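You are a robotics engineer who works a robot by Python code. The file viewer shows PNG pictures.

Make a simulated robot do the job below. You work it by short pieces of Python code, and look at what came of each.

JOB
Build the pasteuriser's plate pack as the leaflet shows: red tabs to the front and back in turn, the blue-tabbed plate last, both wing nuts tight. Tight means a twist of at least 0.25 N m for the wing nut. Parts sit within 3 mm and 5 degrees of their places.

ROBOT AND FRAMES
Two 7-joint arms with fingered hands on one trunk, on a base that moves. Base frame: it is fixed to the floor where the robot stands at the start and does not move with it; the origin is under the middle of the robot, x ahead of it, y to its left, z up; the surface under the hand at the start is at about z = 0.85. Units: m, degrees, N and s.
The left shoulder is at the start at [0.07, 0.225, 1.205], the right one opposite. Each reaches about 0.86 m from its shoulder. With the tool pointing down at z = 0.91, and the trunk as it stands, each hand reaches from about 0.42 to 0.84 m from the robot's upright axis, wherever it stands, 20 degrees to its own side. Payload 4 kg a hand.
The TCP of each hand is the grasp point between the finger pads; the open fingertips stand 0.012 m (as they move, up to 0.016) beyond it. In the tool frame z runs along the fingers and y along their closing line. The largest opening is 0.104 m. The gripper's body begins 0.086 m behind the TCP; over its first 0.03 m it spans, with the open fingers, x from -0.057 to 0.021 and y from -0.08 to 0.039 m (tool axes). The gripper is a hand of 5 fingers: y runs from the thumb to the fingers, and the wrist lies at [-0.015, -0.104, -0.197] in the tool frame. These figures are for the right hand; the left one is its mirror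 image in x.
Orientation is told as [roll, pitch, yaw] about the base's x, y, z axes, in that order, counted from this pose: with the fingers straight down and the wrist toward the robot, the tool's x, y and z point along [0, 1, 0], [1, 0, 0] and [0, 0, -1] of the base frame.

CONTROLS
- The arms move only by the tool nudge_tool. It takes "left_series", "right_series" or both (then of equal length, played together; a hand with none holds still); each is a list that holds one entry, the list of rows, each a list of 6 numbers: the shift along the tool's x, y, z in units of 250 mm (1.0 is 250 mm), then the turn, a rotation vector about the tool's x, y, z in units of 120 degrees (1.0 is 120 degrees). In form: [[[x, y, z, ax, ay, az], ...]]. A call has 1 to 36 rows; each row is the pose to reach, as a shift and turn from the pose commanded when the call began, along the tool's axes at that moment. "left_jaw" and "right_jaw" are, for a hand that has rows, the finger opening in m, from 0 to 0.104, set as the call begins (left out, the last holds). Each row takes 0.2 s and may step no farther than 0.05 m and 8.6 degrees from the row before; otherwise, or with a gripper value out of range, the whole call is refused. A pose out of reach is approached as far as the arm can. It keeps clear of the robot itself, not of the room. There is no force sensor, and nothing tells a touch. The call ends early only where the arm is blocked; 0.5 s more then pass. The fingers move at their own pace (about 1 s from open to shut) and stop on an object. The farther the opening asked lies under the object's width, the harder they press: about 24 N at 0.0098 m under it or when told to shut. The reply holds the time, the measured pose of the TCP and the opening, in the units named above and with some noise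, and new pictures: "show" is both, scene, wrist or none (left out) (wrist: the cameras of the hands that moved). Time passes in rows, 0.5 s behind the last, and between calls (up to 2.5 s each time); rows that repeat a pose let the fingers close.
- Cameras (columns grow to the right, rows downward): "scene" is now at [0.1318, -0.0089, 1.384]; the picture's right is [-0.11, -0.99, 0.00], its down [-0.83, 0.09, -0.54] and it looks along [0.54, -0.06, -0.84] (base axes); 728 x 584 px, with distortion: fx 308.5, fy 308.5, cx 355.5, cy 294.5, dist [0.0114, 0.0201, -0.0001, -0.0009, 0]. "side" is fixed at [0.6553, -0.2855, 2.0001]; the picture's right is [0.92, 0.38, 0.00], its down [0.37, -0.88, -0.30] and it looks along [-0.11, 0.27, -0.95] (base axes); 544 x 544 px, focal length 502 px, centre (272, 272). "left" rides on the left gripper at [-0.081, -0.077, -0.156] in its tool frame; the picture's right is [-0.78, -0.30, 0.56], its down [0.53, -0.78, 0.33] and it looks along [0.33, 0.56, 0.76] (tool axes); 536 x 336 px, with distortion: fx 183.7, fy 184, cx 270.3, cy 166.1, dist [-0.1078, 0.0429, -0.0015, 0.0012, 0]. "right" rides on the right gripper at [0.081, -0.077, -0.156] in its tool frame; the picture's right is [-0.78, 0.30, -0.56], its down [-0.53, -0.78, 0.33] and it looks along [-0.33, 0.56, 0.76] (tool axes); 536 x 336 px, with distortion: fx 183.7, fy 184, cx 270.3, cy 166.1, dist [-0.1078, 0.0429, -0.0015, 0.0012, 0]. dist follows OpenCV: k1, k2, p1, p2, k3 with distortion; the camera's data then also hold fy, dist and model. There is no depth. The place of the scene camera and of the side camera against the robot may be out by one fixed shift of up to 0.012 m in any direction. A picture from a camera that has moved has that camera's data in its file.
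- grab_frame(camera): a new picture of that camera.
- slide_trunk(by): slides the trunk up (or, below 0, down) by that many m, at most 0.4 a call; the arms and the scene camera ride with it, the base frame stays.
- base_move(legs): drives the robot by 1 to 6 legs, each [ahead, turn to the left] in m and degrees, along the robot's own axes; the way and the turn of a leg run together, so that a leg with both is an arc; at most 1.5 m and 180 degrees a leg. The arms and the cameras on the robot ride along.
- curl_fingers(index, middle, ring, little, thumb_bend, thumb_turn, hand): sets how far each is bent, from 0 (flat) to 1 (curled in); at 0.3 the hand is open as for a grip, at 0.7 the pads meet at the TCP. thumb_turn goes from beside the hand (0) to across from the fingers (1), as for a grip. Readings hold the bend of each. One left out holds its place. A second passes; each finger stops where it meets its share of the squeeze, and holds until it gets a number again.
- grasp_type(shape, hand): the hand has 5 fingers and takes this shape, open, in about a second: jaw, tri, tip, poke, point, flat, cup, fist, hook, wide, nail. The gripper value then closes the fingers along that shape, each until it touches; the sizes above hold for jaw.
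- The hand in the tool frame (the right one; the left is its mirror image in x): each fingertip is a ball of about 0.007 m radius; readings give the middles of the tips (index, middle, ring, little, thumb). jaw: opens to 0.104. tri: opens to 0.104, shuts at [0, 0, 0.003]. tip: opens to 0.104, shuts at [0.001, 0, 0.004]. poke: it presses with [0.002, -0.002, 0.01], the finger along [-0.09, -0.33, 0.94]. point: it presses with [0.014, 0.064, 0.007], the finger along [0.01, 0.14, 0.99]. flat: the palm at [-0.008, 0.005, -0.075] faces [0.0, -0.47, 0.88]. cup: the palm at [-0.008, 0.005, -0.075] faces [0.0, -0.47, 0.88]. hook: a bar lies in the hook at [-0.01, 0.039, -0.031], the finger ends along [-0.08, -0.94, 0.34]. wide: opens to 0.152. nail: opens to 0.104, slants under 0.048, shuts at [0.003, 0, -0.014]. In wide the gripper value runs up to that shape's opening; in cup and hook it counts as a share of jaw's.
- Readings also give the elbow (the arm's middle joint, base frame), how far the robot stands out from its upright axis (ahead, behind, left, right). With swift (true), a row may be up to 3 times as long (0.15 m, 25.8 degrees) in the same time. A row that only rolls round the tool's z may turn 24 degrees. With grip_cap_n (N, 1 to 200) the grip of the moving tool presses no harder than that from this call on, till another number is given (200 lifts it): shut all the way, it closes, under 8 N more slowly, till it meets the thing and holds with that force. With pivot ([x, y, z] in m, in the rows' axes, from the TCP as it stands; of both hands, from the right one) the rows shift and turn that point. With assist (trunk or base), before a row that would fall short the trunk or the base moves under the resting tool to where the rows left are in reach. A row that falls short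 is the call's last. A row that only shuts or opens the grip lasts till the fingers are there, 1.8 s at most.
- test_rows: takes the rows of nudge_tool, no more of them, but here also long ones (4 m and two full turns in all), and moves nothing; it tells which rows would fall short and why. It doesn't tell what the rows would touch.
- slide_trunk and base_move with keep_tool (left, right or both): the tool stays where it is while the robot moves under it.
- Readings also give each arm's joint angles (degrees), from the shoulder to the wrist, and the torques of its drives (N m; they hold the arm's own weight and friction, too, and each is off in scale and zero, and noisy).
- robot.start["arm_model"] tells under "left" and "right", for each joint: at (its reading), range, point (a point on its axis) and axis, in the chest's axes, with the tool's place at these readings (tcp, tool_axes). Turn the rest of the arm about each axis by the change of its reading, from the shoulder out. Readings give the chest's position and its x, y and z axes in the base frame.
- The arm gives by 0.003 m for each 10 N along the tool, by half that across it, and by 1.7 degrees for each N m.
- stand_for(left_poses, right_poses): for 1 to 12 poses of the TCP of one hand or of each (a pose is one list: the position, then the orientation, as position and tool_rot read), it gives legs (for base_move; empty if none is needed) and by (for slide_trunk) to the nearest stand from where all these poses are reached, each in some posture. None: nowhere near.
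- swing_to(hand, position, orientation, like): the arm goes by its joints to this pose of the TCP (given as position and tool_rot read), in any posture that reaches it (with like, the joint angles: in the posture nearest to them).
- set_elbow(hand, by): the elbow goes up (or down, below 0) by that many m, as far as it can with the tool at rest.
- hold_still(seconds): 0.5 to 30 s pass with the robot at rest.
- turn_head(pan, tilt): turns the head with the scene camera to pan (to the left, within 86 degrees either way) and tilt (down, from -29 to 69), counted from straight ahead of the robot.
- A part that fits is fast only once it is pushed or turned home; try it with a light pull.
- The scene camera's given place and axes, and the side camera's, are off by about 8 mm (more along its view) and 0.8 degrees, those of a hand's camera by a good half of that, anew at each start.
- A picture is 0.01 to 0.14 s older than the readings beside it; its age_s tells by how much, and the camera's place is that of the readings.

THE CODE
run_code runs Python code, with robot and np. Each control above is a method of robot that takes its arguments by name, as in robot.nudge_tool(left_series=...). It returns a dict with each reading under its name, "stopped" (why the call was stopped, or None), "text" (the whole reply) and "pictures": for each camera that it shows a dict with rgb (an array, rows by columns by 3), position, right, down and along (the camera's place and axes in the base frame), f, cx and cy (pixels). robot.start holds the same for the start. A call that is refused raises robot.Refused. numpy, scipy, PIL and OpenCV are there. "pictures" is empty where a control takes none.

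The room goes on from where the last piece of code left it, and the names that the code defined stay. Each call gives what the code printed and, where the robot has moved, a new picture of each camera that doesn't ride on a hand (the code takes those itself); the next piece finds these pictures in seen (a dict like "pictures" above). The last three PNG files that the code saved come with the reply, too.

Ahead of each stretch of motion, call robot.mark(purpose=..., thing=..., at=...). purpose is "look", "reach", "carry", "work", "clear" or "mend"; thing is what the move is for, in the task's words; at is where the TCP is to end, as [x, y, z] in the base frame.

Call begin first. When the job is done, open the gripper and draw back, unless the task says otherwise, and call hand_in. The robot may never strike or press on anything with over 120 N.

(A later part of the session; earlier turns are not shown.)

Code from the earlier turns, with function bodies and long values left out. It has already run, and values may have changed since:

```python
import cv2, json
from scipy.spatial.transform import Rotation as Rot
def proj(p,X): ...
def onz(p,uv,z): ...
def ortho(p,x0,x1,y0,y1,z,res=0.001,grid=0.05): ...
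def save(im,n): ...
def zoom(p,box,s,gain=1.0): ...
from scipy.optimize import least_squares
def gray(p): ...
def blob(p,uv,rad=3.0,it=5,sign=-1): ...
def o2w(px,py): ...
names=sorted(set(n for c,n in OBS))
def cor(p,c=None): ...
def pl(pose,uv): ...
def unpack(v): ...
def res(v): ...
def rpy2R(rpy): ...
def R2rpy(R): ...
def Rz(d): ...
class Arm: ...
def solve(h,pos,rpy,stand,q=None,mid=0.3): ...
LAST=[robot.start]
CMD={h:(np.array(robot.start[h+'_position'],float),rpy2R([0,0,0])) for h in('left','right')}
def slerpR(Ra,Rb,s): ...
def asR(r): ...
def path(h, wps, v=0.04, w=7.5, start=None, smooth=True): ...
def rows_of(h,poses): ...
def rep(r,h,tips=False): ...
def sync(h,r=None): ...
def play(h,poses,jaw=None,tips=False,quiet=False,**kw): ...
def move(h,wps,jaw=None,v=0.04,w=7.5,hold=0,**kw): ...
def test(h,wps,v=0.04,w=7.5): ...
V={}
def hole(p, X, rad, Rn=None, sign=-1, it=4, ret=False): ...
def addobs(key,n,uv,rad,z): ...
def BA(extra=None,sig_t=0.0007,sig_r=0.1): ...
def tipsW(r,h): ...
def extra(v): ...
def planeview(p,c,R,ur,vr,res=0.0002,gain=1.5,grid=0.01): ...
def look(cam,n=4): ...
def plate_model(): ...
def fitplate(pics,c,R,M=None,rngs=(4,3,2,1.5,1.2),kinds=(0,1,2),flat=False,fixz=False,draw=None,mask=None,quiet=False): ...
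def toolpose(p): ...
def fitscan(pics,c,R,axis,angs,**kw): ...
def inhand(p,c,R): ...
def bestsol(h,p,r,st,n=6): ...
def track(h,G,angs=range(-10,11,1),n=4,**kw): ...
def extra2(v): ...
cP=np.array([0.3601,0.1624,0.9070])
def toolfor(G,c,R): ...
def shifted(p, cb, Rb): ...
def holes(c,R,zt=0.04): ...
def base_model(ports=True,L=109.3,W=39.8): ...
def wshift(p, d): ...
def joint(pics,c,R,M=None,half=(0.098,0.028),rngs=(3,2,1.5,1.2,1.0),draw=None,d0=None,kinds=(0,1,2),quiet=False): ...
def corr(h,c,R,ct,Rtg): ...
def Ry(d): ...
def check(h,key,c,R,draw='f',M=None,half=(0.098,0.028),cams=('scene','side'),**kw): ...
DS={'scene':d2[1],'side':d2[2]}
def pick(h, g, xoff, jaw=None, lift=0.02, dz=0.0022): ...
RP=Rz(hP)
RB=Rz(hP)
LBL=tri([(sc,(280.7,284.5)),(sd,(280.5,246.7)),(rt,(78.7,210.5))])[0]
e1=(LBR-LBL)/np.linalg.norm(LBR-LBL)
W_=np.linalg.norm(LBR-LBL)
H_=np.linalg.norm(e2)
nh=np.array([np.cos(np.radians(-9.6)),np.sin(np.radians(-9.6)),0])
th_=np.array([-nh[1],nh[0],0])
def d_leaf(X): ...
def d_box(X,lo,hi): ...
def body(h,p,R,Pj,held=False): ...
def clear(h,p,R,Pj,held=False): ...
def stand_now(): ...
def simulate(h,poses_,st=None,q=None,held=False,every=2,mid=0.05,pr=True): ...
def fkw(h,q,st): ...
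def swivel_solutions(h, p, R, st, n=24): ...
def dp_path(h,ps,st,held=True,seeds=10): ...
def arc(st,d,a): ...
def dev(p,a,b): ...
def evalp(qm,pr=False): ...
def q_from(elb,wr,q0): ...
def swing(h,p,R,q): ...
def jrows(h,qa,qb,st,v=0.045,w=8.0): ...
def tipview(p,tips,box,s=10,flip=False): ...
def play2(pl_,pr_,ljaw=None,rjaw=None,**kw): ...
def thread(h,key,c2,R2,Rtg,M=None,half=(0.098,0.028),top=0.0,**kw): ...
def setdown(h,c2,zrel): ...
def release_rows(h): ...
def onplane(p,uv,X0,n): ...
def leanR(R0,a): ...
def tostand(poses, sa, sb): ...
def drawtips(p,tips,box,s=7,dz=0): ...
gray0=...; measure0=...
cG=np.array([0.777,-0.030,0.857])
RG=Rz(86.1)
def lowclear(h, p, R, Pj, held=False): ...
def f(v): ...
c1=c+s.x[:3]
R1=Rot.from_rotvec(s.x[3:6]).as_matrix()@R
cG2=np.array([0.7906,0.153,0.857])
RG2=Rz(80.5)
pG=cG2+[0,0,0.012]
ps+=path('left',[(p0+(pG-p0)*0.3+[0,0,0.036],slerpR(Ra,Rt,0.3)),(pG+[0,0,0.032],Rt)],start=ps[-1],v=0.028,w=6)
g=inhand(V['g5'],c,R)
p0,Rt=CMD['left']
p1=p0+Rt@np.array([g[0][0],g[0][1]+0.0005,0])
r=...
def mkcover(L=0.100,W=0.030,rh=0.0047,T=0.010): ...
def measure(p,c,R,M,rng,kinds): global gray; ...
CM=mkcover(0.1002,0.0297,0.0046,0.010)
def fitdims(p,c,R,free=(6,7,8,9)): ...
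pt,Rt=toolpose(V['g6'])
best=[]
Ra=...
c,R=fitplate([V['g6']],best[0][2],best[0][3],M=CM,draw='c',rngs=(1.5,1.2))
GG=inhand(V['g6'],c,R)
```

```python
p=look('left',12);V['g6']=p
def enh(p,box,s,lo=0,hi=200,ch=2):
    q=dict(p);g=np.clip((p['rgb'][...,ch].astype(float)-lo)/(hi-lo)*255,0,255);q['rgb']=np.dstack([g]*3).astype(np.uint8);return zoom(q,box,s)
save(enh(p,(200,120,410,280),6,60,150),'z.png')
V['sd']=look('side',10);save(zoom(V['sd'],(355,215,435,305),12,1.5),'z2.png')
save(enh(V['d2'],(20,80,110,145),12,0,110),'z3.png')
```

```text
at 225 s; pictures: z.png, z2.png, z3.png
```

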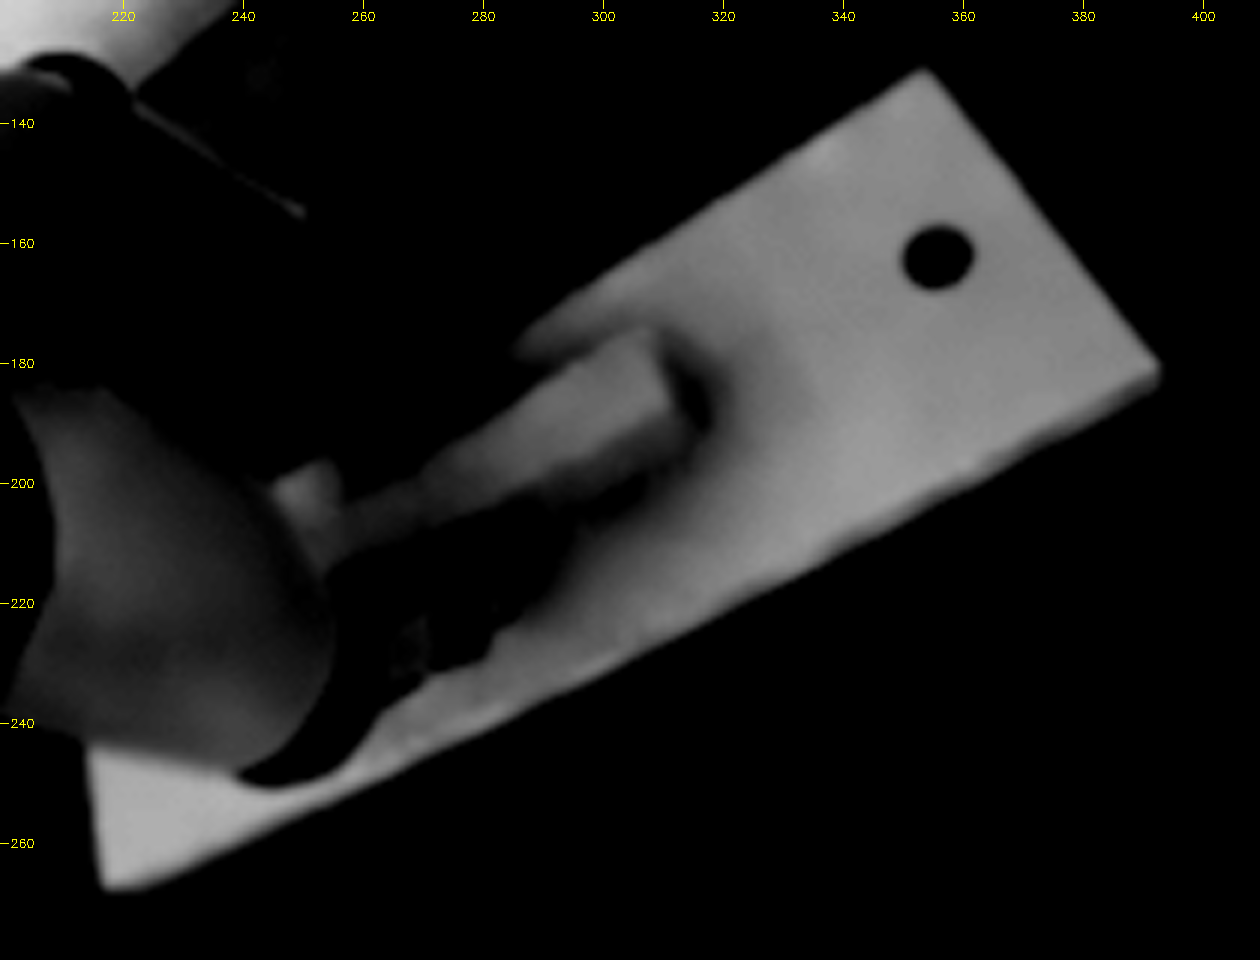

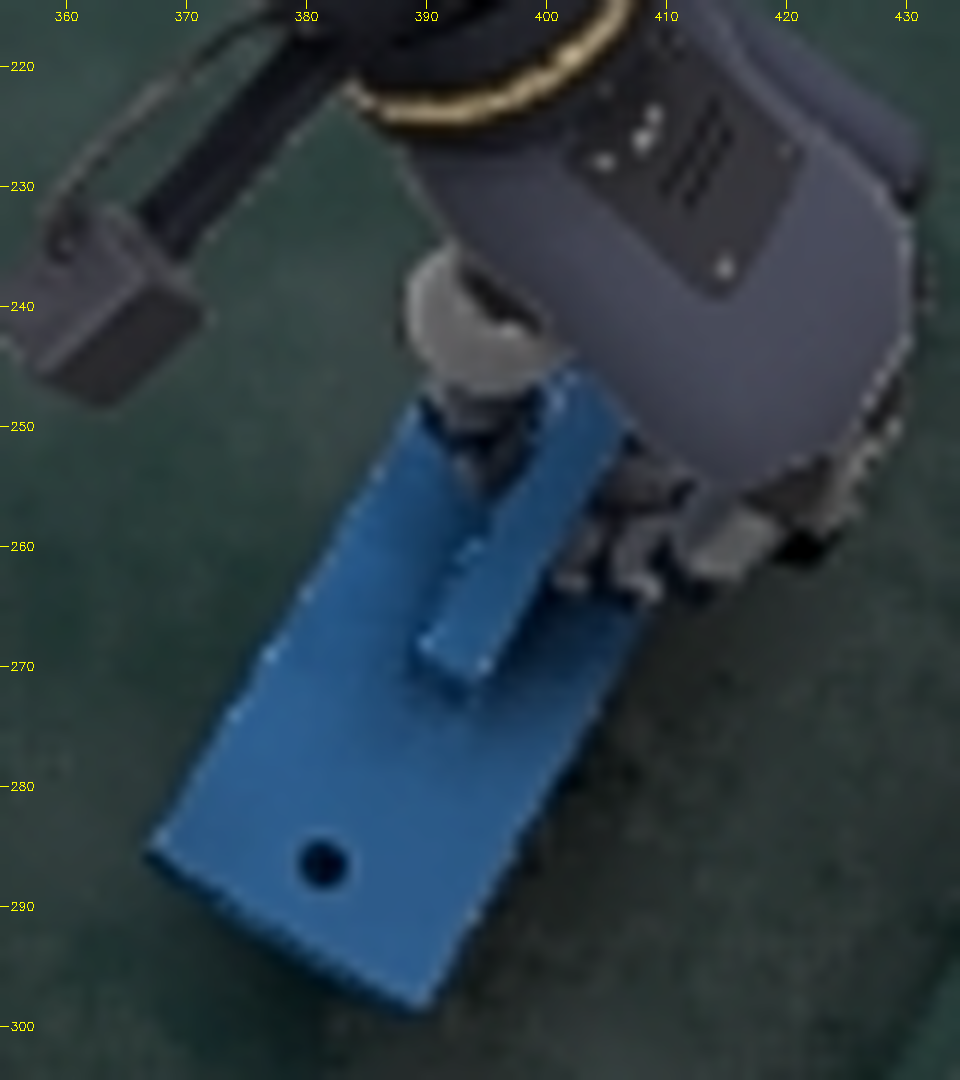

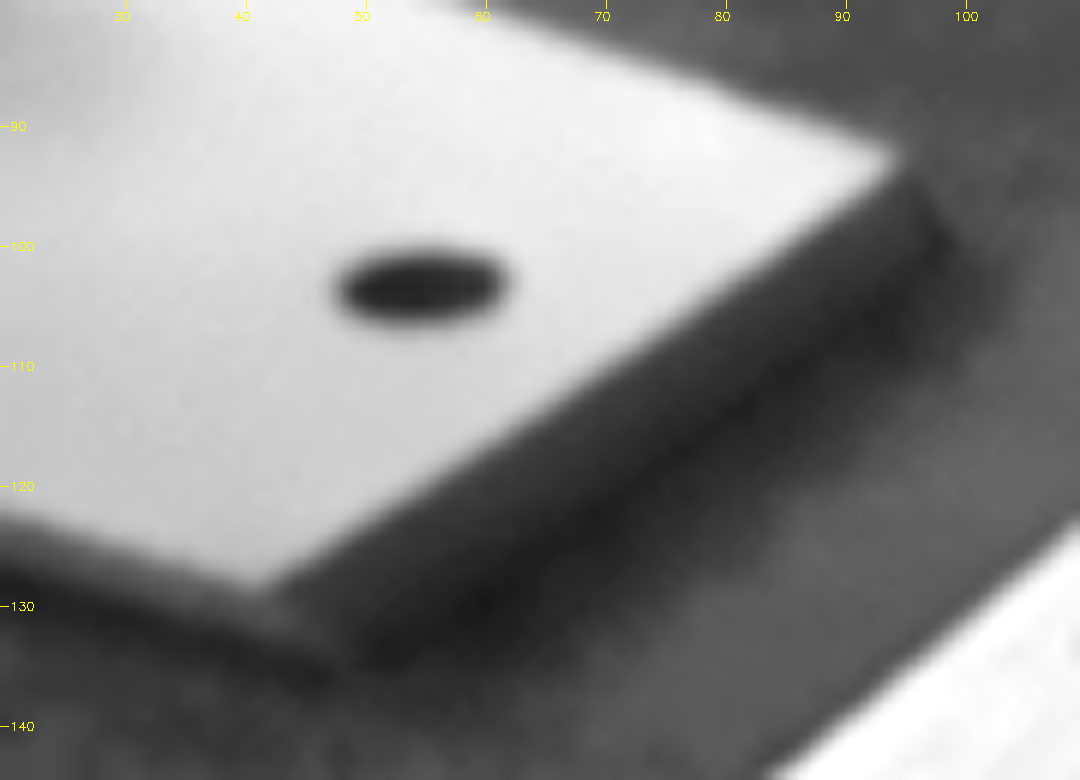

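```python
def pnp(p,X,U,c,R):
    q=cor(p);X=np.array(X);U=np.array(U)
    f=lambda v:(proj(q,c+v[:3]+X@(Rot.from_rotvec(v[3:]).as_matrix()@R).T)-U).ravel()
    s=least_squares(f,np.zeros(6),x_scale=[1e-3]*3+[1e-2]*3);return c+s.x[:3],Rot.from_rotvec(s.x[3:]).as_matrix()@R,s.fun
q=cor(V['d2'])
for ut,ub in(((94.8,92.3),(98.5,99.5)),((41.3,129.2),(49,135.3))):
    X=onz(q,ut,0.8555) if False else None
    for T in(0.008,0.010,0.012):
        X=np.array([0.7765,-0.0267,0.8553])+RG@np.array([-0.1002,-0.0297 if ut[0]>60 else 0.0297,0]);d=proj(q,np.array([X,X-[0,0,T]]));print(T,(d[1]-d[0]).round(1),np.subtract(ub,ut).round(1))
L,W=0.1002,0.0297
for T in (0.008,0.010):
    X=[(-L,-W,0),(-L,W,0),(-L,W,-T),(L,W,0),(L,W,-T),(-.085,0,0),(-.044,-.007,.018),(-.044,.007,.018)]
    U=[(353.7,130.2),(393.6,180.3),(392.6,184.5),(216.5,267.7),(224,267),(355.8,162.3),(307,173.3),(312.3,187.5)]
    c,R,e=pnp(V['g6'],X,U,np.array([0.785,0.167,0.897]),Rz(80.5));print(T,c.round(4),np.degrees(np.arcsin(R[2,:2])).round(1),e.round(1))
    CM=mkcover(L,W,0.0046,T);c,R=fitplate([V['g6']],c,R,M=CM,draw='c',rngs=(1.5,1.2));GG=inhand(V['g6'],c,R);print(GG[0]*1000,GG[1].round(3))
```

```text
0.008 [4.3 6. ] [3.7 7.2]
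0.01 [5.3 7.4] [3.7 7.2]
0.012 [6.3 8.8] [3.7 7.2]
0.008 [8.6 6. ] [7.7 6.1]
0.01 [10.6  7.4] [7.7 6.1]
0.012 [12.6  8.8] [7.7 6.1]
0.008 [0.7866 0.1677 0.8941] [ 1.7 -0.8] [-0.3  0.  -0.4  0.9  0.6 -0.7  1.2 -0.1 -1.2  0.1  0.1  0.2 -0.7  0.3
  0.5 -0.8]
fit n [120] med px 0.10 c [0.7856 0.168  0.8961] heading 80.31 u-slope 0.57 v-slope 3.14
[ 0.63823926 -1.55548336 14.00245316] [[ 1.     0.007 -0.001]
 [ 0.007 -0.998  0.063]
 [-0.    -0.063 -0.998]]
0.01 [0.7866 0.1676 0.8946] [ 2.  -1.2] [-0.3 -0.1 -0.4  0.8  0.5 -0.1  0.6  0.  -0.5  0.1  0.1  0.1 -0.6  0.2
  0.6 -0.9]
fit n [116] med px 0.10 c [0.7863 0.1677 0.8953] heading 80.43 u-slope 1.27 v-slope 2.61
[ 0.40175368 -0.8424654  14.86681906] [[ 1.     0.004 -0.013]
 [ 0.005 -0.999  0.054]
 [-0.013 -0.054 -0.998]]
at 225 s; pictures: c0.png
```

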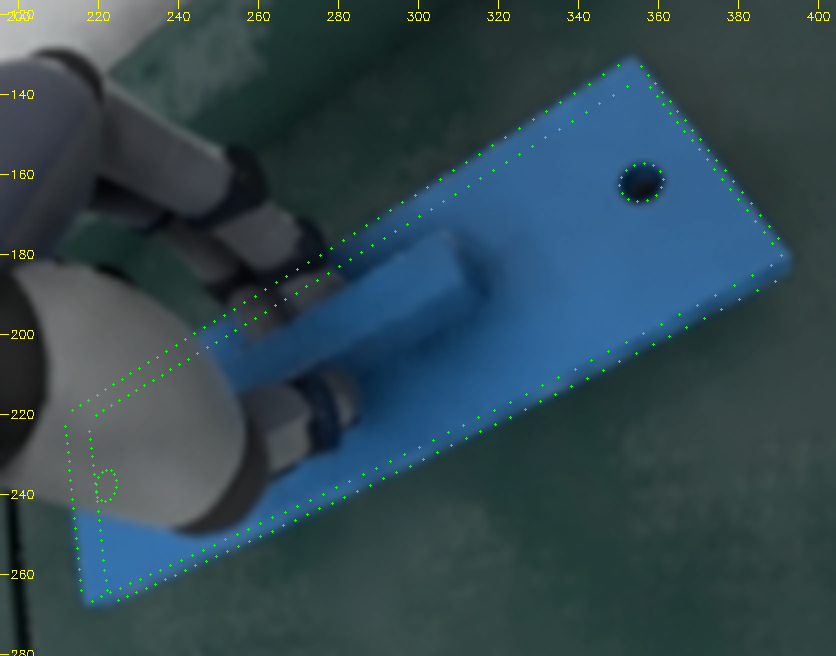

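```python
CM=mkcover(L,W,0.0046,0.008);c,R=fitplate([V['g6']],c,R,M=CM,rngs=(1.5,1.2));GG=inhand(V['g6'],c,R)
st=stand_now();rodL=cP+RP[:,0]*0.085;rodR=cP-RP[:,0]*0.085
if rodL[1]<rodR[1]: rodL,rodR=rodR,rodL
print(rodL,rodR)
def yawrange(s2,rod,y0=-30,z=0.96):
    p=np.array([rod[0],rod[1],z]);q0,e,Pj,m=solve('left',p,rpy2R([0,0,y0]),s2,np.radians([40,70,-50,120,50,-60,20]),mid=0.1)
    if e>0.002: return None
    out=[]
    for sg in(1,-1):
        q=q0;y=y0
        while abs(y-y0)<200:
            q,e,Pj,m=solve('left',p,rpy2R([0,0,y+sg*10]),s2,q,mid=0.05)
            if e>0.002 or m.min()<4: break
            y+=sg*10
        out.append(y)
    return out
for xy in [(0.008,-0.13),(-0.04,-0.13)]:
  for hd in(-23,-10,0,10):
    for zc in(1.205,1.30,1.38):
        s2=(*xy,hd,zc)
        q,e,Pj,m=solve('left',cP+[0,0,0.04],rpy2R([0,0,-9.7]),s2,np.radians([40,70,-50,120,50,-60,20]),mid=0.1)
        q2,e2,Pj2,m2=solve('left',[0.729,0.298,0.86],rpy2R([0,0,15]),s2,np.radians([48,60,-40,40,70,-50,0]),mid=0.05)
        print(s2,'cover err %.3f marg %d j%d'%(e,m.min(),m.argmin()+1),'nut2 err %.3f j4 %d'%(e2,np.degrees(q2[3])),yawrange(s2,rodL),yawrange(s2,rodR,-60))
```

```text
fit n [120] med px 0.09 c [0.7856 0.168  0.8961] heading 80.32 u-slope 0.58 v-slope 3.14
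[0.3744216  0.24618479 0.907     ] [0.3457784  0.07861521 0.907     ]
(0.008, -0.13, -23, 1.205) cover err 0.104 marg 0 j4 nut2 err 0.000 j4 72 [-30, -230] None
(0.008, -0.13, -23, 1.3) cover err 0.003 marg 0 j4 nut2 err 0.000 j4 59 [10, -230] [-60, -60]
(0.008, -0.13, -23, 1.38) cover err 0.000 marg 11 j4 nut2 err 0.000 j4 41 [80, -230] [-30, -260]
(0.008, -0.13, -10, 1.205) cover err 0.084 marg 0 j4 nut2 err 0.000 j4 62 [-10, -230] None
(0.008, -0.13, -10, 1.3) cover err 0.000 marg 0 j4 nut2 err 0.000 j4 48 [10, -230] [-60, -260]
(0.008, -0.13, -10, 1.38) cover err 0.000 marg 12 j4 nut2 err 0.000 j4 21 [110, -230] [-10, -260]
(0.008, -0.13, 0, 1.205) cover err 0.037 marg 0 j4 nut2 err 0.000 j4 49 [0, -170] [-60, -260]
(0.008, -0.13, 0, 1.3) cover err 0.000 marg 4 j4 nut2 err 0.000 j4 30 [80, -210] [-50, -260]
(0.008, -0.13, 0, 1.38) cover err 0.000 marg 15 j4 nut2 err 0.027 j4 3 [80, -210] [90, -260]
(0.008, -0.13, 10, 1.205) cover err 0.000 marg 2 j4 nut2 err 0.000 j4 27 [60, -210] [-50, -250]
(0.008, -0.13, 10, 1.3) cover err 0.000 marg 9 j4 nut2 err 0.027 j4 19 [70, -210] [-20, -250]
(0.008, -0.13, 10, 1.38) cover err 0.000 marg 20 j4 nut2 err 0.063 j4 14 [70, -200] [90, -250]
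(-0.04, -0.13, -23, 1.205) cover err 0.041 marg 0 j4 nut2 err 0.000 j4 56 [0, -230] [-60, -60]
(-0.04, -0.13, -23, 1.3) cover err 0.000 marg 4 j4 nut2 err 0.000 j4 40 [100, -230] [-50, -250]
(-0.04, -0.13, -23, 1.38) cover err 0.000 marg 15 j4 nut2 err 0.007 j4 7 [100, -230] [50, -130]
(-0.04, -0.13, -10, 1.205) cover err 0.008 marg 0 j4 nut2 err 0.000 j4 42 [10, -160] [-60, -250]
(-0.04, -0.13, -10, 1.3) cover err 0.000 marg 7 j4 nut2 err 0.000 j4 11 [100, -230] [-40, -260]
(-0.04, -0.13, -10, 1.38) cover err 0.000 marg 17 j4 nut2 err 0.043 j4 13 [110, -90] [90, -260]
(-0.04, -0.13, 0, 1.205) cover err 0.000 marg 4 j4 nut2 err 0.000 j4 8 [60, -170] [-40, -240]
(-0.04, -0.13, 0, 1.3) cover err 0.000 marg 11 j4 nut2 err 0.037 j4 2 [80, -200] [-10, -250]
(-0.04, -0.13, 0, 1.38) cover err 0.000 marg 21 j4 nut2 err 0.103 j4 2 [80, -200] [90, -250]
(-0.04, -0.13, 10, 1.205) cover err 0.000 marg 10 j4 nut2 err 0.039 j4 20 [120, -180] [-10, -240]
(-0.04, -0.13, 10, 1.3) cover err 0.000 marg 17 j4 nut2 err 0.072 j4 19 [70, -200] [30, -240]
(-0.04, -0.13, 10, 1.38) cover err 0.000 marg 27 j4 nut2 err 0.097 j4 4 [80, -190] [90, -230]
at 225 s; pictures: none, as the robot has not moved
```

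```python
pH,RH=toolfor(GG,cP+[0,0,0.060],RB);print(pH,R2rpy(RH))
P1=(np.array([0.66,0.255,0.985]),rpy2R([0,0,-9.5]))
ps0=path('left',[((0.755,0.225,0.945),None),P1],v=0.04)
q,w=simulate('left',ps0,held=True,mid=0.0,every=1)
for s2 in [(st[0],st[1],st[2],1.38),(st[0],st[1],st[2],1.42),(st[0],st[1],-12,1.36)]:
    ps=path('left',[((0.45,0.19,1.0),RH),(pH,RH),(pH-[0,0,0.035],RH)],start=P1,v=0.08)
    t=robot.test_rows(left_series=[rows_of('left',tostand([P1]+ps,s2,st))]);print(s2,t['text'].split('\n')[0][:300])
    for rod,ya,yb in((rodL,60,-220),(rodR,-30,-250)):
        p=np.array([rod[0],rod[1],0.96]);ys=list(np.arange(-30,ya+1,30))+list(np.arange(ya,yb-1,-20))
        ps=[P1,(p+[0.05,0,0.03],rpy2R([0,0,-30]))]+[(p,rpy2R([0,0,y])) for y in ys]
        t=robot.test_rows(left_series=[rows_of('left',tostand(ps,s2,st))]);print('   ',[int(y) for y in ys],t['text'].split('\n')[0][:220])
```

```text
[0.36067107 0.16169114 0.98106609] [-0.06342149 -3.61762398 -9.30901472]
Traceback (most recent call last):
  File "code128", line 4, in <module>
    q,w=simulate('left',ps0,held=True,mid=0.0,every=1)
        ~~~~~~~~^^^^^^^^^^^^^^^^^^^^^^^^^^^^^^^^^^^^^^
  File "code50", line 32, in simulate
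    q,e,Pj,m=solve(h,p,R,st,q,mid=mid);o=clear(h,p,R,Pj,held);worst=min(worst,min(v[0] for v in o.values()))
                                         ~~~~~^^^^^^^^^^^^^^^
  File "code50", line 24, in clear
    for k,d in(('leaf',d_leaf(X)),('wall',np.where(X[:,2]<0.93,NW,NW+0.015)-X@nh),('cooler',np.minimum(d_box(X,(0.60,0.555,0.8),(0.76,1.3,0.97)),d_box(X,(0.63,0.585,0.8),(0.73,1.3,1.10))))):
                       ~~~~~~^^^
  File "code50", line 6, in d_leaf
    Y=X-LBL;a=np.clip(Y@e1,0,W_);b=np.clip(Y@e2,0,H_);return np.linalg.norm(Y-a[:,None]*e1-b[:,None]*e2,axis=1)
                                           ~^~~
ValueError: matmul: Input operand 1 does not have enough dimensions (has 0, gufunc core with signature (n?,k),(k,m?)->(n?,m?) requires 1)
at 225 s; pictures: none, as the robot has not moved
```

```python
import types
used=set()
for k,fn in list(globals().items()):
    if isinstance(fn,types.FunctionType) and fn.__code__.co_filename.startswith('code') and k not in('f',):
        def names(co):
            s=set(co.co_names)
            for cc in co.co_consts:
                if isinstance(cc,types.CodeType): s|=names(cc)
            return s
        used|={(n,k) for n in names(fn.__code__) if n in globals() and not callable(globals()[n]) and not isinstance(globals()[n],types.ModuleType)}
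from collections import defaultdict
dd=defaultdict(list)
for n,k in used: dd[n].append(k)
print({n:v[:3] for n,v in dd.items()})
print(e1,W_,H_)
```

```text
{'robot': ['swing', 'play', 'test'], 'cP': ['shifted', 'joint', 'wshift'], 'T': ['inhand', 'toolpose', 'fitplate'], 'q0': ['solve', 'swivel_solutions', 'bestsol'], 'TIPO': ['extra'], 'c_': ['d_box', 'joint', 'measure0'], 'V': ['check', 'extra', 'addobs'], 'W_': ['d_leaf'], 'H_': ['d_leaf'], 'CMD': ['corr', 'release_rows', 'play2'], 'pa': ['evalp'], 'RP': ['holes', 'joint', 'shifted'], 'LAST': ['play2', 'resync', 'simulate'], 'st': ['evalp', 'q_from'], 'MOUNT': ['toolpose'], 'DS': ['check'], 'S0': ['res'], 'CORR': ['cor', 'BA'], 'NW': ['clear'], 'ARM': ['fkw', 'bestsol', 'solve'], 'PM': ['fitplate', 'fitscan', 'joint'], 'BM0': ['joint'], 'qb': ['evalp'], 'PRI': ['joint'], 'e2': ['d_leaf'], 'nh': ['clear', 'd_box', 'evalp'], 'CM': ['fitdims', 'measure'], 'GX': ['BA'], 'qa': ['evalp'], 'e1': ['d_leaf'], 'VO': ['BA', 'addobs'], 'lim': ['q_from', 'bestsol', 'solve'], 'pb': ['evalp'], 'th_': ['d_box'], 'init': ['unpack'], 'LBL': ['d_leaf'], 'R0': ['R2rpy', 'rpy2R'], 'OBS': ['res'], 'HS': ['body']}
[-0.18937566 -0.98189986  0.00308562] 0.42016849384241156 0.30097456207342793
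at 225 s; pictures: none, as the robot has not moved
```

```python
_LTL=np.array([0.667,0.072,1.112]);_E1=e1.copy();_E2=(_LTL-LBL)-_E1*((_LTL-LBL)@_E1);_E2/=np.linalg.norm(_E2);_LBL=LBL.copy();_WH=(W_,H_)
def d_leaf(X):
    Y=X-_LBL;a=np.clip(Y@_E1,0,_WH[0]);b=np.clip(Y@_E2,0,_WH[1]);return np.linalg.norm(Y-a[:,None]*_E1-b[:,None]*_E2,axis=1)
q,w=simulate('left',ps0,held=True,mid=0.0,every=1)
for s2 in [(st[0],st[1],st[2],1.38),(st[0],st[1],st[2],1.42),(st[0],st[1],-12,1.36)]:
    ps=path('left',[((0.45,0.19,1.0),RH),(pH,RH),(pH-[0,0,0.035],RH)],start=P1,v=0.08)
    t=robot.test_rows(left_series=[rows_of('left',tostand([P1]+ps,s2,st))]);print(s2,t['text'].split('\n')[0][:300])
    for rod,ya,yb in((rodL,60,-220),(rodR,-30,-250)):
        p=np.array([rod[0],rod[1],0.96]);ys=list(np.arange(-30,ya+1,30))+list(np.arange(ya,yb-1,-20))
        ps=[P1,(p+[0.05,0,0.03],rpy2R([0,0,-30]))]+[(p,rpy2R([0,0,y])) for y in ys]
        t=robot.test_rows(left_series=[rows_of('left',tostand(ps,s2,st))]);print('   ',[int(y) for y in ys],t['text'].split('\n')[0][:220])
```

```text
0 [0.771 0.195 0.926] [ 0.  0. -9.] err 0.000 marg 63(j6) elb [0.37 0.3  1.14] {'leaf': (32, 'hand17'), 'wall': (85, 'hand1'), 'cooler': (132, 'held')}
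1 [0.755 0.225 0.945] [ 0.  0. -9.] err 0.000 marg 64(j6) elb [0.35 0.32 1.16] {'leaf': (56, 'hand17'), 'wall': (105, 'hand1'), 'cooler': (105, 'held')}
2 [0.723 0.235 0.958] [ 0.  0. -9.] err 0.000 marg 60(j2) elb [0.32 0.34 1.19] {'leaf': (70, 'hand17'), 'wall': (138, 'hand1'), 'cooler': (101, 'held')}
3 [0.692 0.245 0.972] [ 0.  0. -9.] err 0.000 marg 52(j2) elb [0.29 0.35 1.22] {'leaf': (79, 'held'), 'wall': (171, 'hand1'), 'cooler': (96, 'held')}
4 [0.66  0.255 0.985] [ 0.  0. -9.] err 0.000 marg 43(j2) elb [0.27 0.36 1.26] {'leaf': (75, 'held'), 'wall': (204, 'hand1'), 'cooler': (93, 'held')}
(0.0076, -0.1298, np.float64(-23.370866271164168), 1.38) every row is in reach
    [-30, 0, 30, 60, 60, 40, 20, 0, -20, -40, -60, -80, -100, -120, -140, -160, -180, -200, -220] every row is in reach
    [-30, -30, -50, -70, -90, -110, -130, -150, -170, -190, -210, -230, -250] left hand would fall short: row 12, 13, 14, 15 (row 12: the arm would meet the robot's body; short by 0.0 m and 77.0 degrees; another posture of the arm reaches the last pose; with assist the robot looks for a place from
(0.0076, -0.1298, np.float64(-23.370866271164168), 1.42) every row is in reach
    [-30, 0, 30, 60, 60, 40, 20, 0, -20, -40, -60, -80, -100, -120, -140, -160, -180, -200, -220] every row is in reach
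    [-30, -30, -50, -70, -90, -110, -130, -150, -170, -190, -210, -230, -250] left hand would fall short: row 12, 13, 14, 15 (row 12: the arm would meet the robot's body; short by 0.0 m and 67.0 degrees; another posture of the arm reaches the last pose; with assist the robot looks for a place from
(0.0076, -0.1298, -12, 1.36) every row is in reach
    [-30, 0, 30, 60, 60, 40, 20, 0, -20, -40, -60, -80, -100, -120, -140, -160, -180, -200, -220] left hand would fall short: row 19, 20, 21 (row 19: the arm would meet the robot's body; short by 0.0 m and 49.0 degrees; another posture of the arm reaches the last pose; with assist the robot looks for a place from whi
    [-30, -30, -50, -70, -90, -110, -130, -150, -170, -190, -210, -230, -250] left hand would fall short: row 12, 13, 14, 15 (row 12: joint 4 at its end (1 is at the shoulder); short by 0.002 m and 176.0 degrees; another posture of the arm reaches the last pose; with assist the robot looks for a p
at 225 s; pictures: scene, side
```

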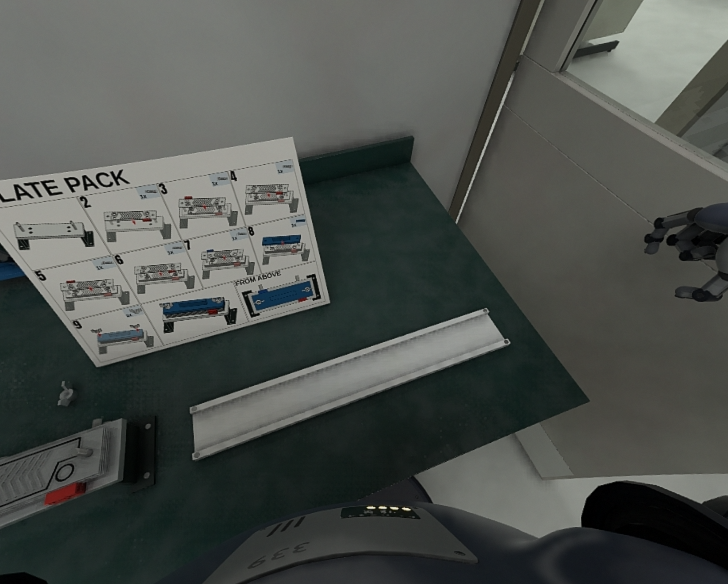

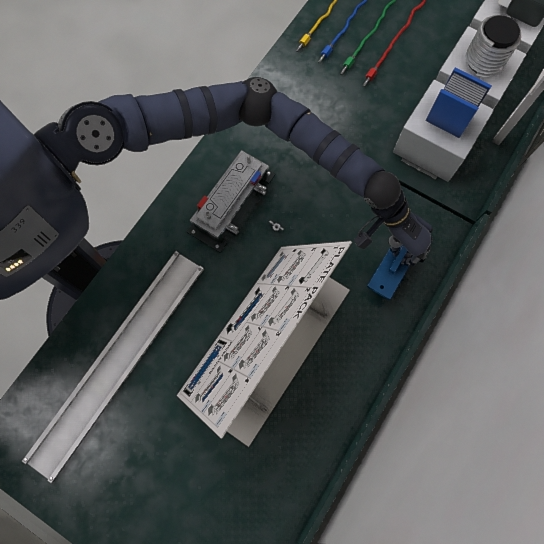

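```python
r=play('left',path('left',[((0.755,0.225,0.945),None),P1],v=0.033))
r=robot.slide_trunk(by=0.185,keep_tool='left');LAST[0]=r;print(r['stopped'],r['text'][-200:]);rep(r,'left');CMD['right']=(CMD['right'][0]+[0,0,0.185],CMD['right'][1]);rep(r,'right')
r=robot.turn_head(pan=55,tilt=60);LAST[0]=r;DS['scene']=np.zeros(6)
pc=look('left');pt,Rt=toolpose(pc);c,R=fitplate([pc],pt+Rt@GG[0],Rt@GG[1],M=CM,rngs=(2,1.5,1.2));GG=inhand(pc,c,R);print(GG[0]*1000,GG[1].round(3))
pH,RH=toolfor(GG,cP+[0,0,0.060],RB);print(pH,R2rpy(RH))
wps=[((0.45,0.19,1.005),RH,0.038),(pH+[0.008,0.003,0.01],RH,0.028),(pH,RH,0.012)]
t=robot.test_rows(left_series=[rows_of('left',path('left',wps))]);print(t['text'][:100])
if 'every row is in reach' in t['text']:
    r=move('left',wps,tips=True)
    V['g7']=look('left',6);V['s']=look('scene',6);V['sd']=look('side',6)
    save(zoom(V['g7'],(180,90,430,290),5,1.2),'z.png')
```

```text
t 227.0 left pos [0.6612 0.2562 0.9899] rot [0.5, -0.3, -9.4] gap 0.0071 err mm [1.2 1.2 4.9] deg [ 0.4 -0.4  0.1] stopped None
   q [38.6, 103.4, -52.8, 95.2, 91.0, -39.1, 13.0] elbow [0.2637, 0.3573, 1.2552] chest [0.0084, -0.1294, 1.204] tq [7.54, 12.96, 8.36, -2.97, -0.02, 1.08, -0.04]
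None tands out: [0.494, 0.27, 0.678, 0.593]
chest position: [0.0083, -0.1288, 1.3873]
chest axes: [[0.9179, -0.3967, -0.0004], [0.3967, 0.9179, -0.0005], [0.0006, 0.0003, 1.0]]
head pan, tilt: [-6.4, 57.1]
t 230.3 left pos [0.6601 0.2555 0.9888] rot [0.5, -0.3, -9.4] gap 0.007 err mm [0.1 0.5 3.8] deg [ 0.4 -0.4  0.1] stopped None
   q [29.6, 88.2, -65.6, 83.7, 74.6, -17.8, 23.6] elbow [0.3094, 0.3433, 1.3669] chest [0.0083, -0.1288, 1.3873] tq [8.69, 14.8, 7.47, -1.78, -0.15, 0.99, 0.04]
t 230.3 right pos [ 0.1531 -0.7075  1.2124] rot [-0.2, 0.3, -28.5] gap 0.0596 err mm [ 0.9 -1.3 -2.6] deg [-0.   0.4 -0. ] stopped None
   q [89.1, 114.4, -84.4, 128.4, 79.8, -59.1, 22.6] elbow [-0.2498, -0.6001, 1.3904] chest [0.0083, -0.1288, 1.3873] tq [0.47, -1.69, 10.11, 2.65, 0.06, 1.02, -0.23]
fit n [115] med px 0.10 c [0.6583 0.2554 0.974 ] heading 81.39 u-slope 0.72 v-slope 3.57
[ 0.37850592 -1.32493508 14.55240393] [[ 1.    -0.012 -0.002]
 [-0.012 -0.998  0.069]
 [-0.003 -0.069 -0.998]]
[0.36035096 0.16200354 0.98160996] [ -0.13301794  -3.95375027 -10.38538003]
every row is in reach
left fingertips at the last pose, as now bent (base frame): [[0.368, 0.152, 0.
t 234.7 left pos [0.3601 0.1626 0.9833] rot [0.2, -4.2, -10.2] gap 0.0069 err mm [-0.3  0.6  1.7] deg [ 0.3 -0.3  0.2] stopped None
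   q [53.0, 107.3, -130.6, 136.4, -41.2, -45.3, 123.3] elbow [0.2185, 0.3706, 1.4282] chest [0.0088, -0.1301, 1.3889] tq [1.08, 5.91, 1.1, 2.61, -0.72, -0.55, -0.01]
   bend [0.68, 0.68, 1.0, 1.0, 0.64, 1.0] tips [[-0.0084, 0.0091, 0.0044], [0.0095, 0.01, 0.0033], [0.0246, -0.0039, -0.0653], [0.0368, -0.0056, -0.0704], [-0.0018, -0.0137, 0.0023]]
at 235 s; pictures: scene, side, z.png
```

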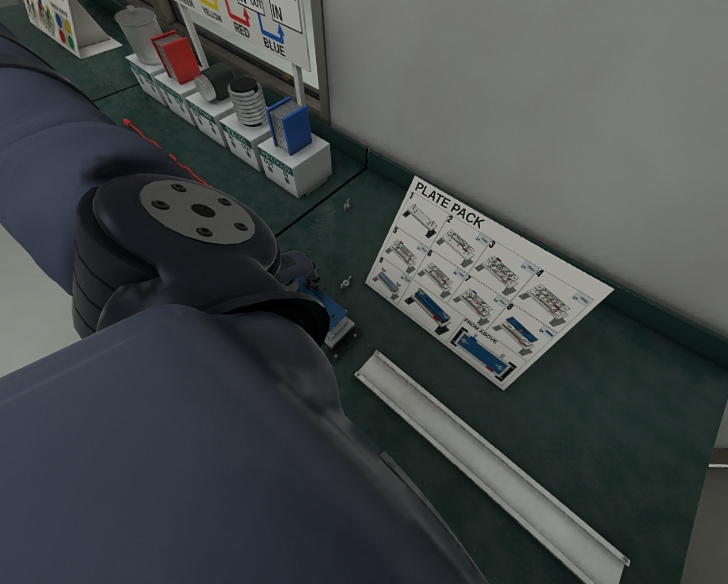

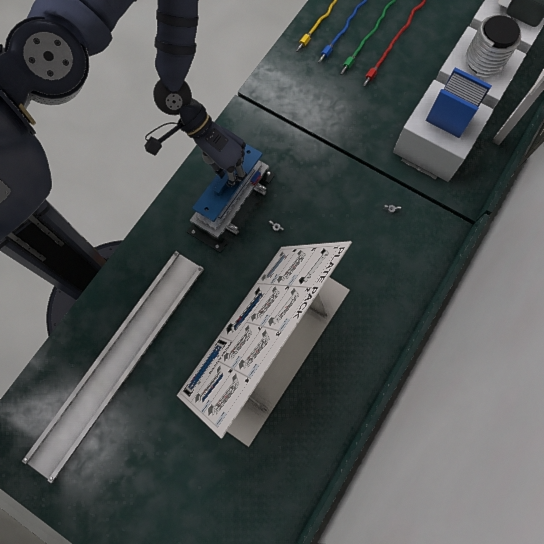

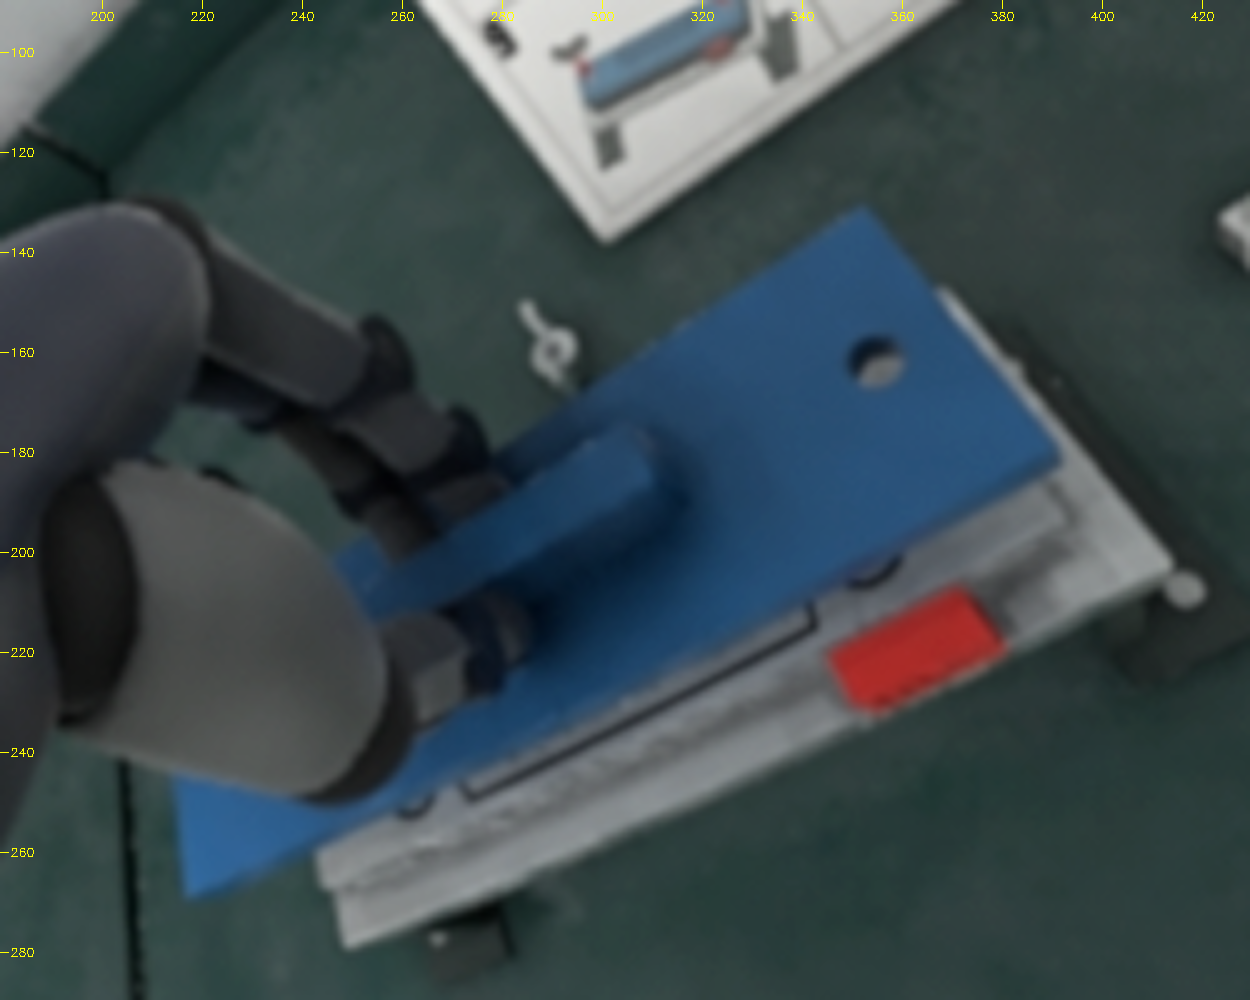

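```python
pt,Rt=toolpose(V['g7']);c,R=fitplate([V['g7']],pt+Rt@GG[0],Rt@GG[1],M=CM,rngs=(2,1.5,1.2));print(inhand(V['g7'],c,R)[0]*1000)
c1,R1,d1=joint([V['g7']],c,R,M=CM,half=(0.1,0.03),rngs=(2.5,2,1.5,1.2))
c2,R2,d2=joint([V['g7'],V['sd']],c1,R1,M=CM,half=(0.1,0.03),d0=[d1[0],DS['side']],rngs=(2,1.5,1.2,1),draw='f')
```

```text
fit n [115] med px 0.21 c [0.3611 0.163  0.9677] heading 80.59 u-slope 1.66 v-slope -1.86
[ 0.89119121 -0.66765673 16.27403761]
   left (82, 0.11, 115, 0.2) [ 1.   0.4 -3.1] [-0.03 -0.   -0.03]
joint c [0.3621 0.1635 0.9646] heading 80.56 u-slope 1.59 v-slope -1.74
  left hole (along+left, across+front, above tip): [ 1.4 -1.4 20. ]  right hole: [ 1.4 -2.2 15.3]
   left (74, 0.1, 114, 0.21) [0.4 1.  0.2] [-0.01 -0.03 -0.02]
   side (83, 0.12, 97, 0.24) [0.4 0.8 0.3] [-0.    0.01 -0.  ]
joint c [0.3611 0.1644 0.969 ] heading 80.14 u-slope 0.39 v-slope 0.53
  left hole (along+left, across+front, above tip): [ 2.2 -0.9 22.5]  right hole: [ 2.2 -0.4 21.4]
at 235 s; pictures: f0.png, f1.png
```

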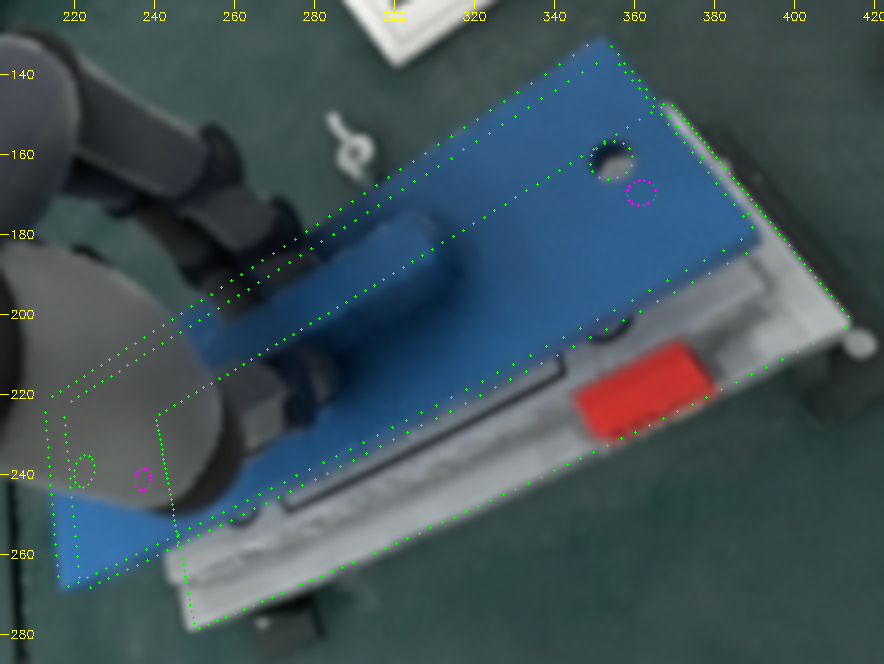

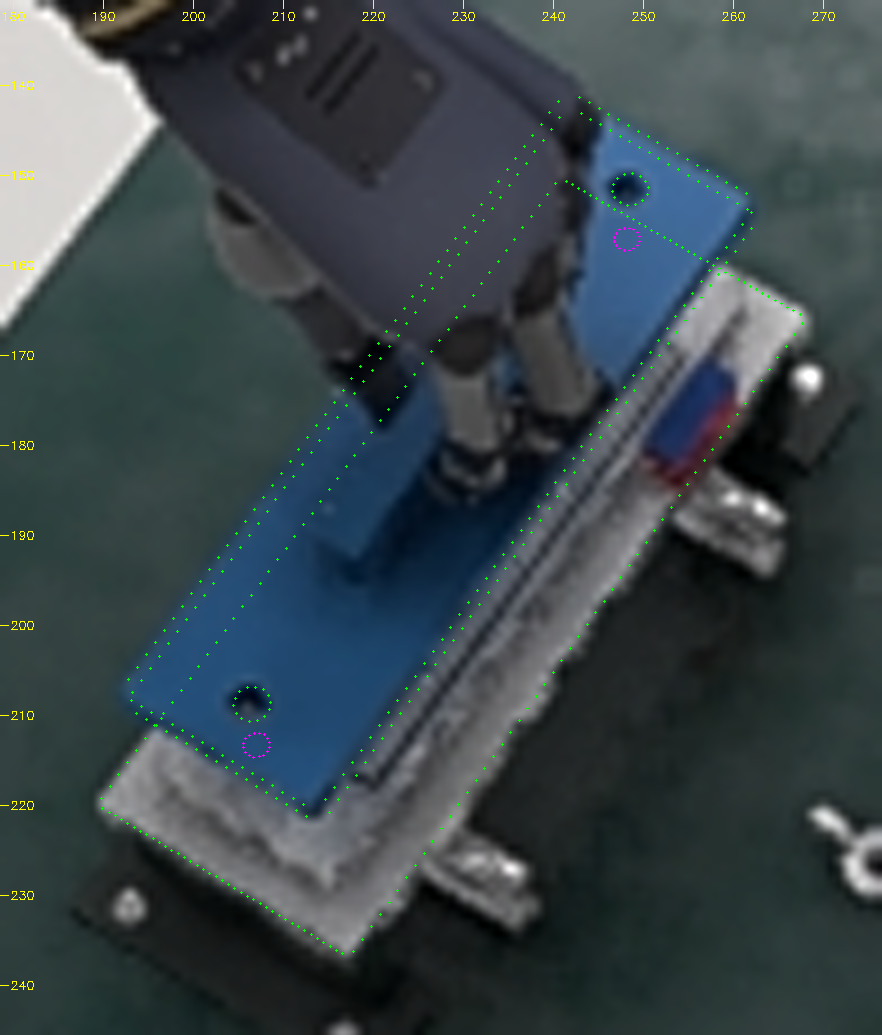

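```python
def showm(p,d,c,R,box,s,name,rng=1.5):
    q=wshift(p,d);f=p['rgb'].astype(float);b=np.clip((f[...,2]-f[...,0]+10)*2,0,255);pp=dict(p);pp['rgb']=np.dstack([b]*3).astype(np.uint8)
    im=zoom(pp,box,s)
    for a in proj(cor(q),c+CM[0]@R.T): cv2.circle(im,tuple(((a-box[:2]+.5)*s).astype(int).tolist()),1,(0,255,0),-1)
    for m in measure(q,c,R,CM,rng,(1,2)): cv2.circle(im,tuple(((m[1]-box[:2]+.5)*s).astype(int).tolist()),2,(255,0,0) if CM[0][m[0],2]==0 else (255,0,255),-1)
    save(im,name)
showm(V['sd'],d2[1],c2,R2,(185,135,270,228),12,'z.png');showm(V['g7'],d2[0],c2,R2,(205,120,400,275),6,'z2.png')
```

```text
at 235 s; pictures: z.png, z2.png
```

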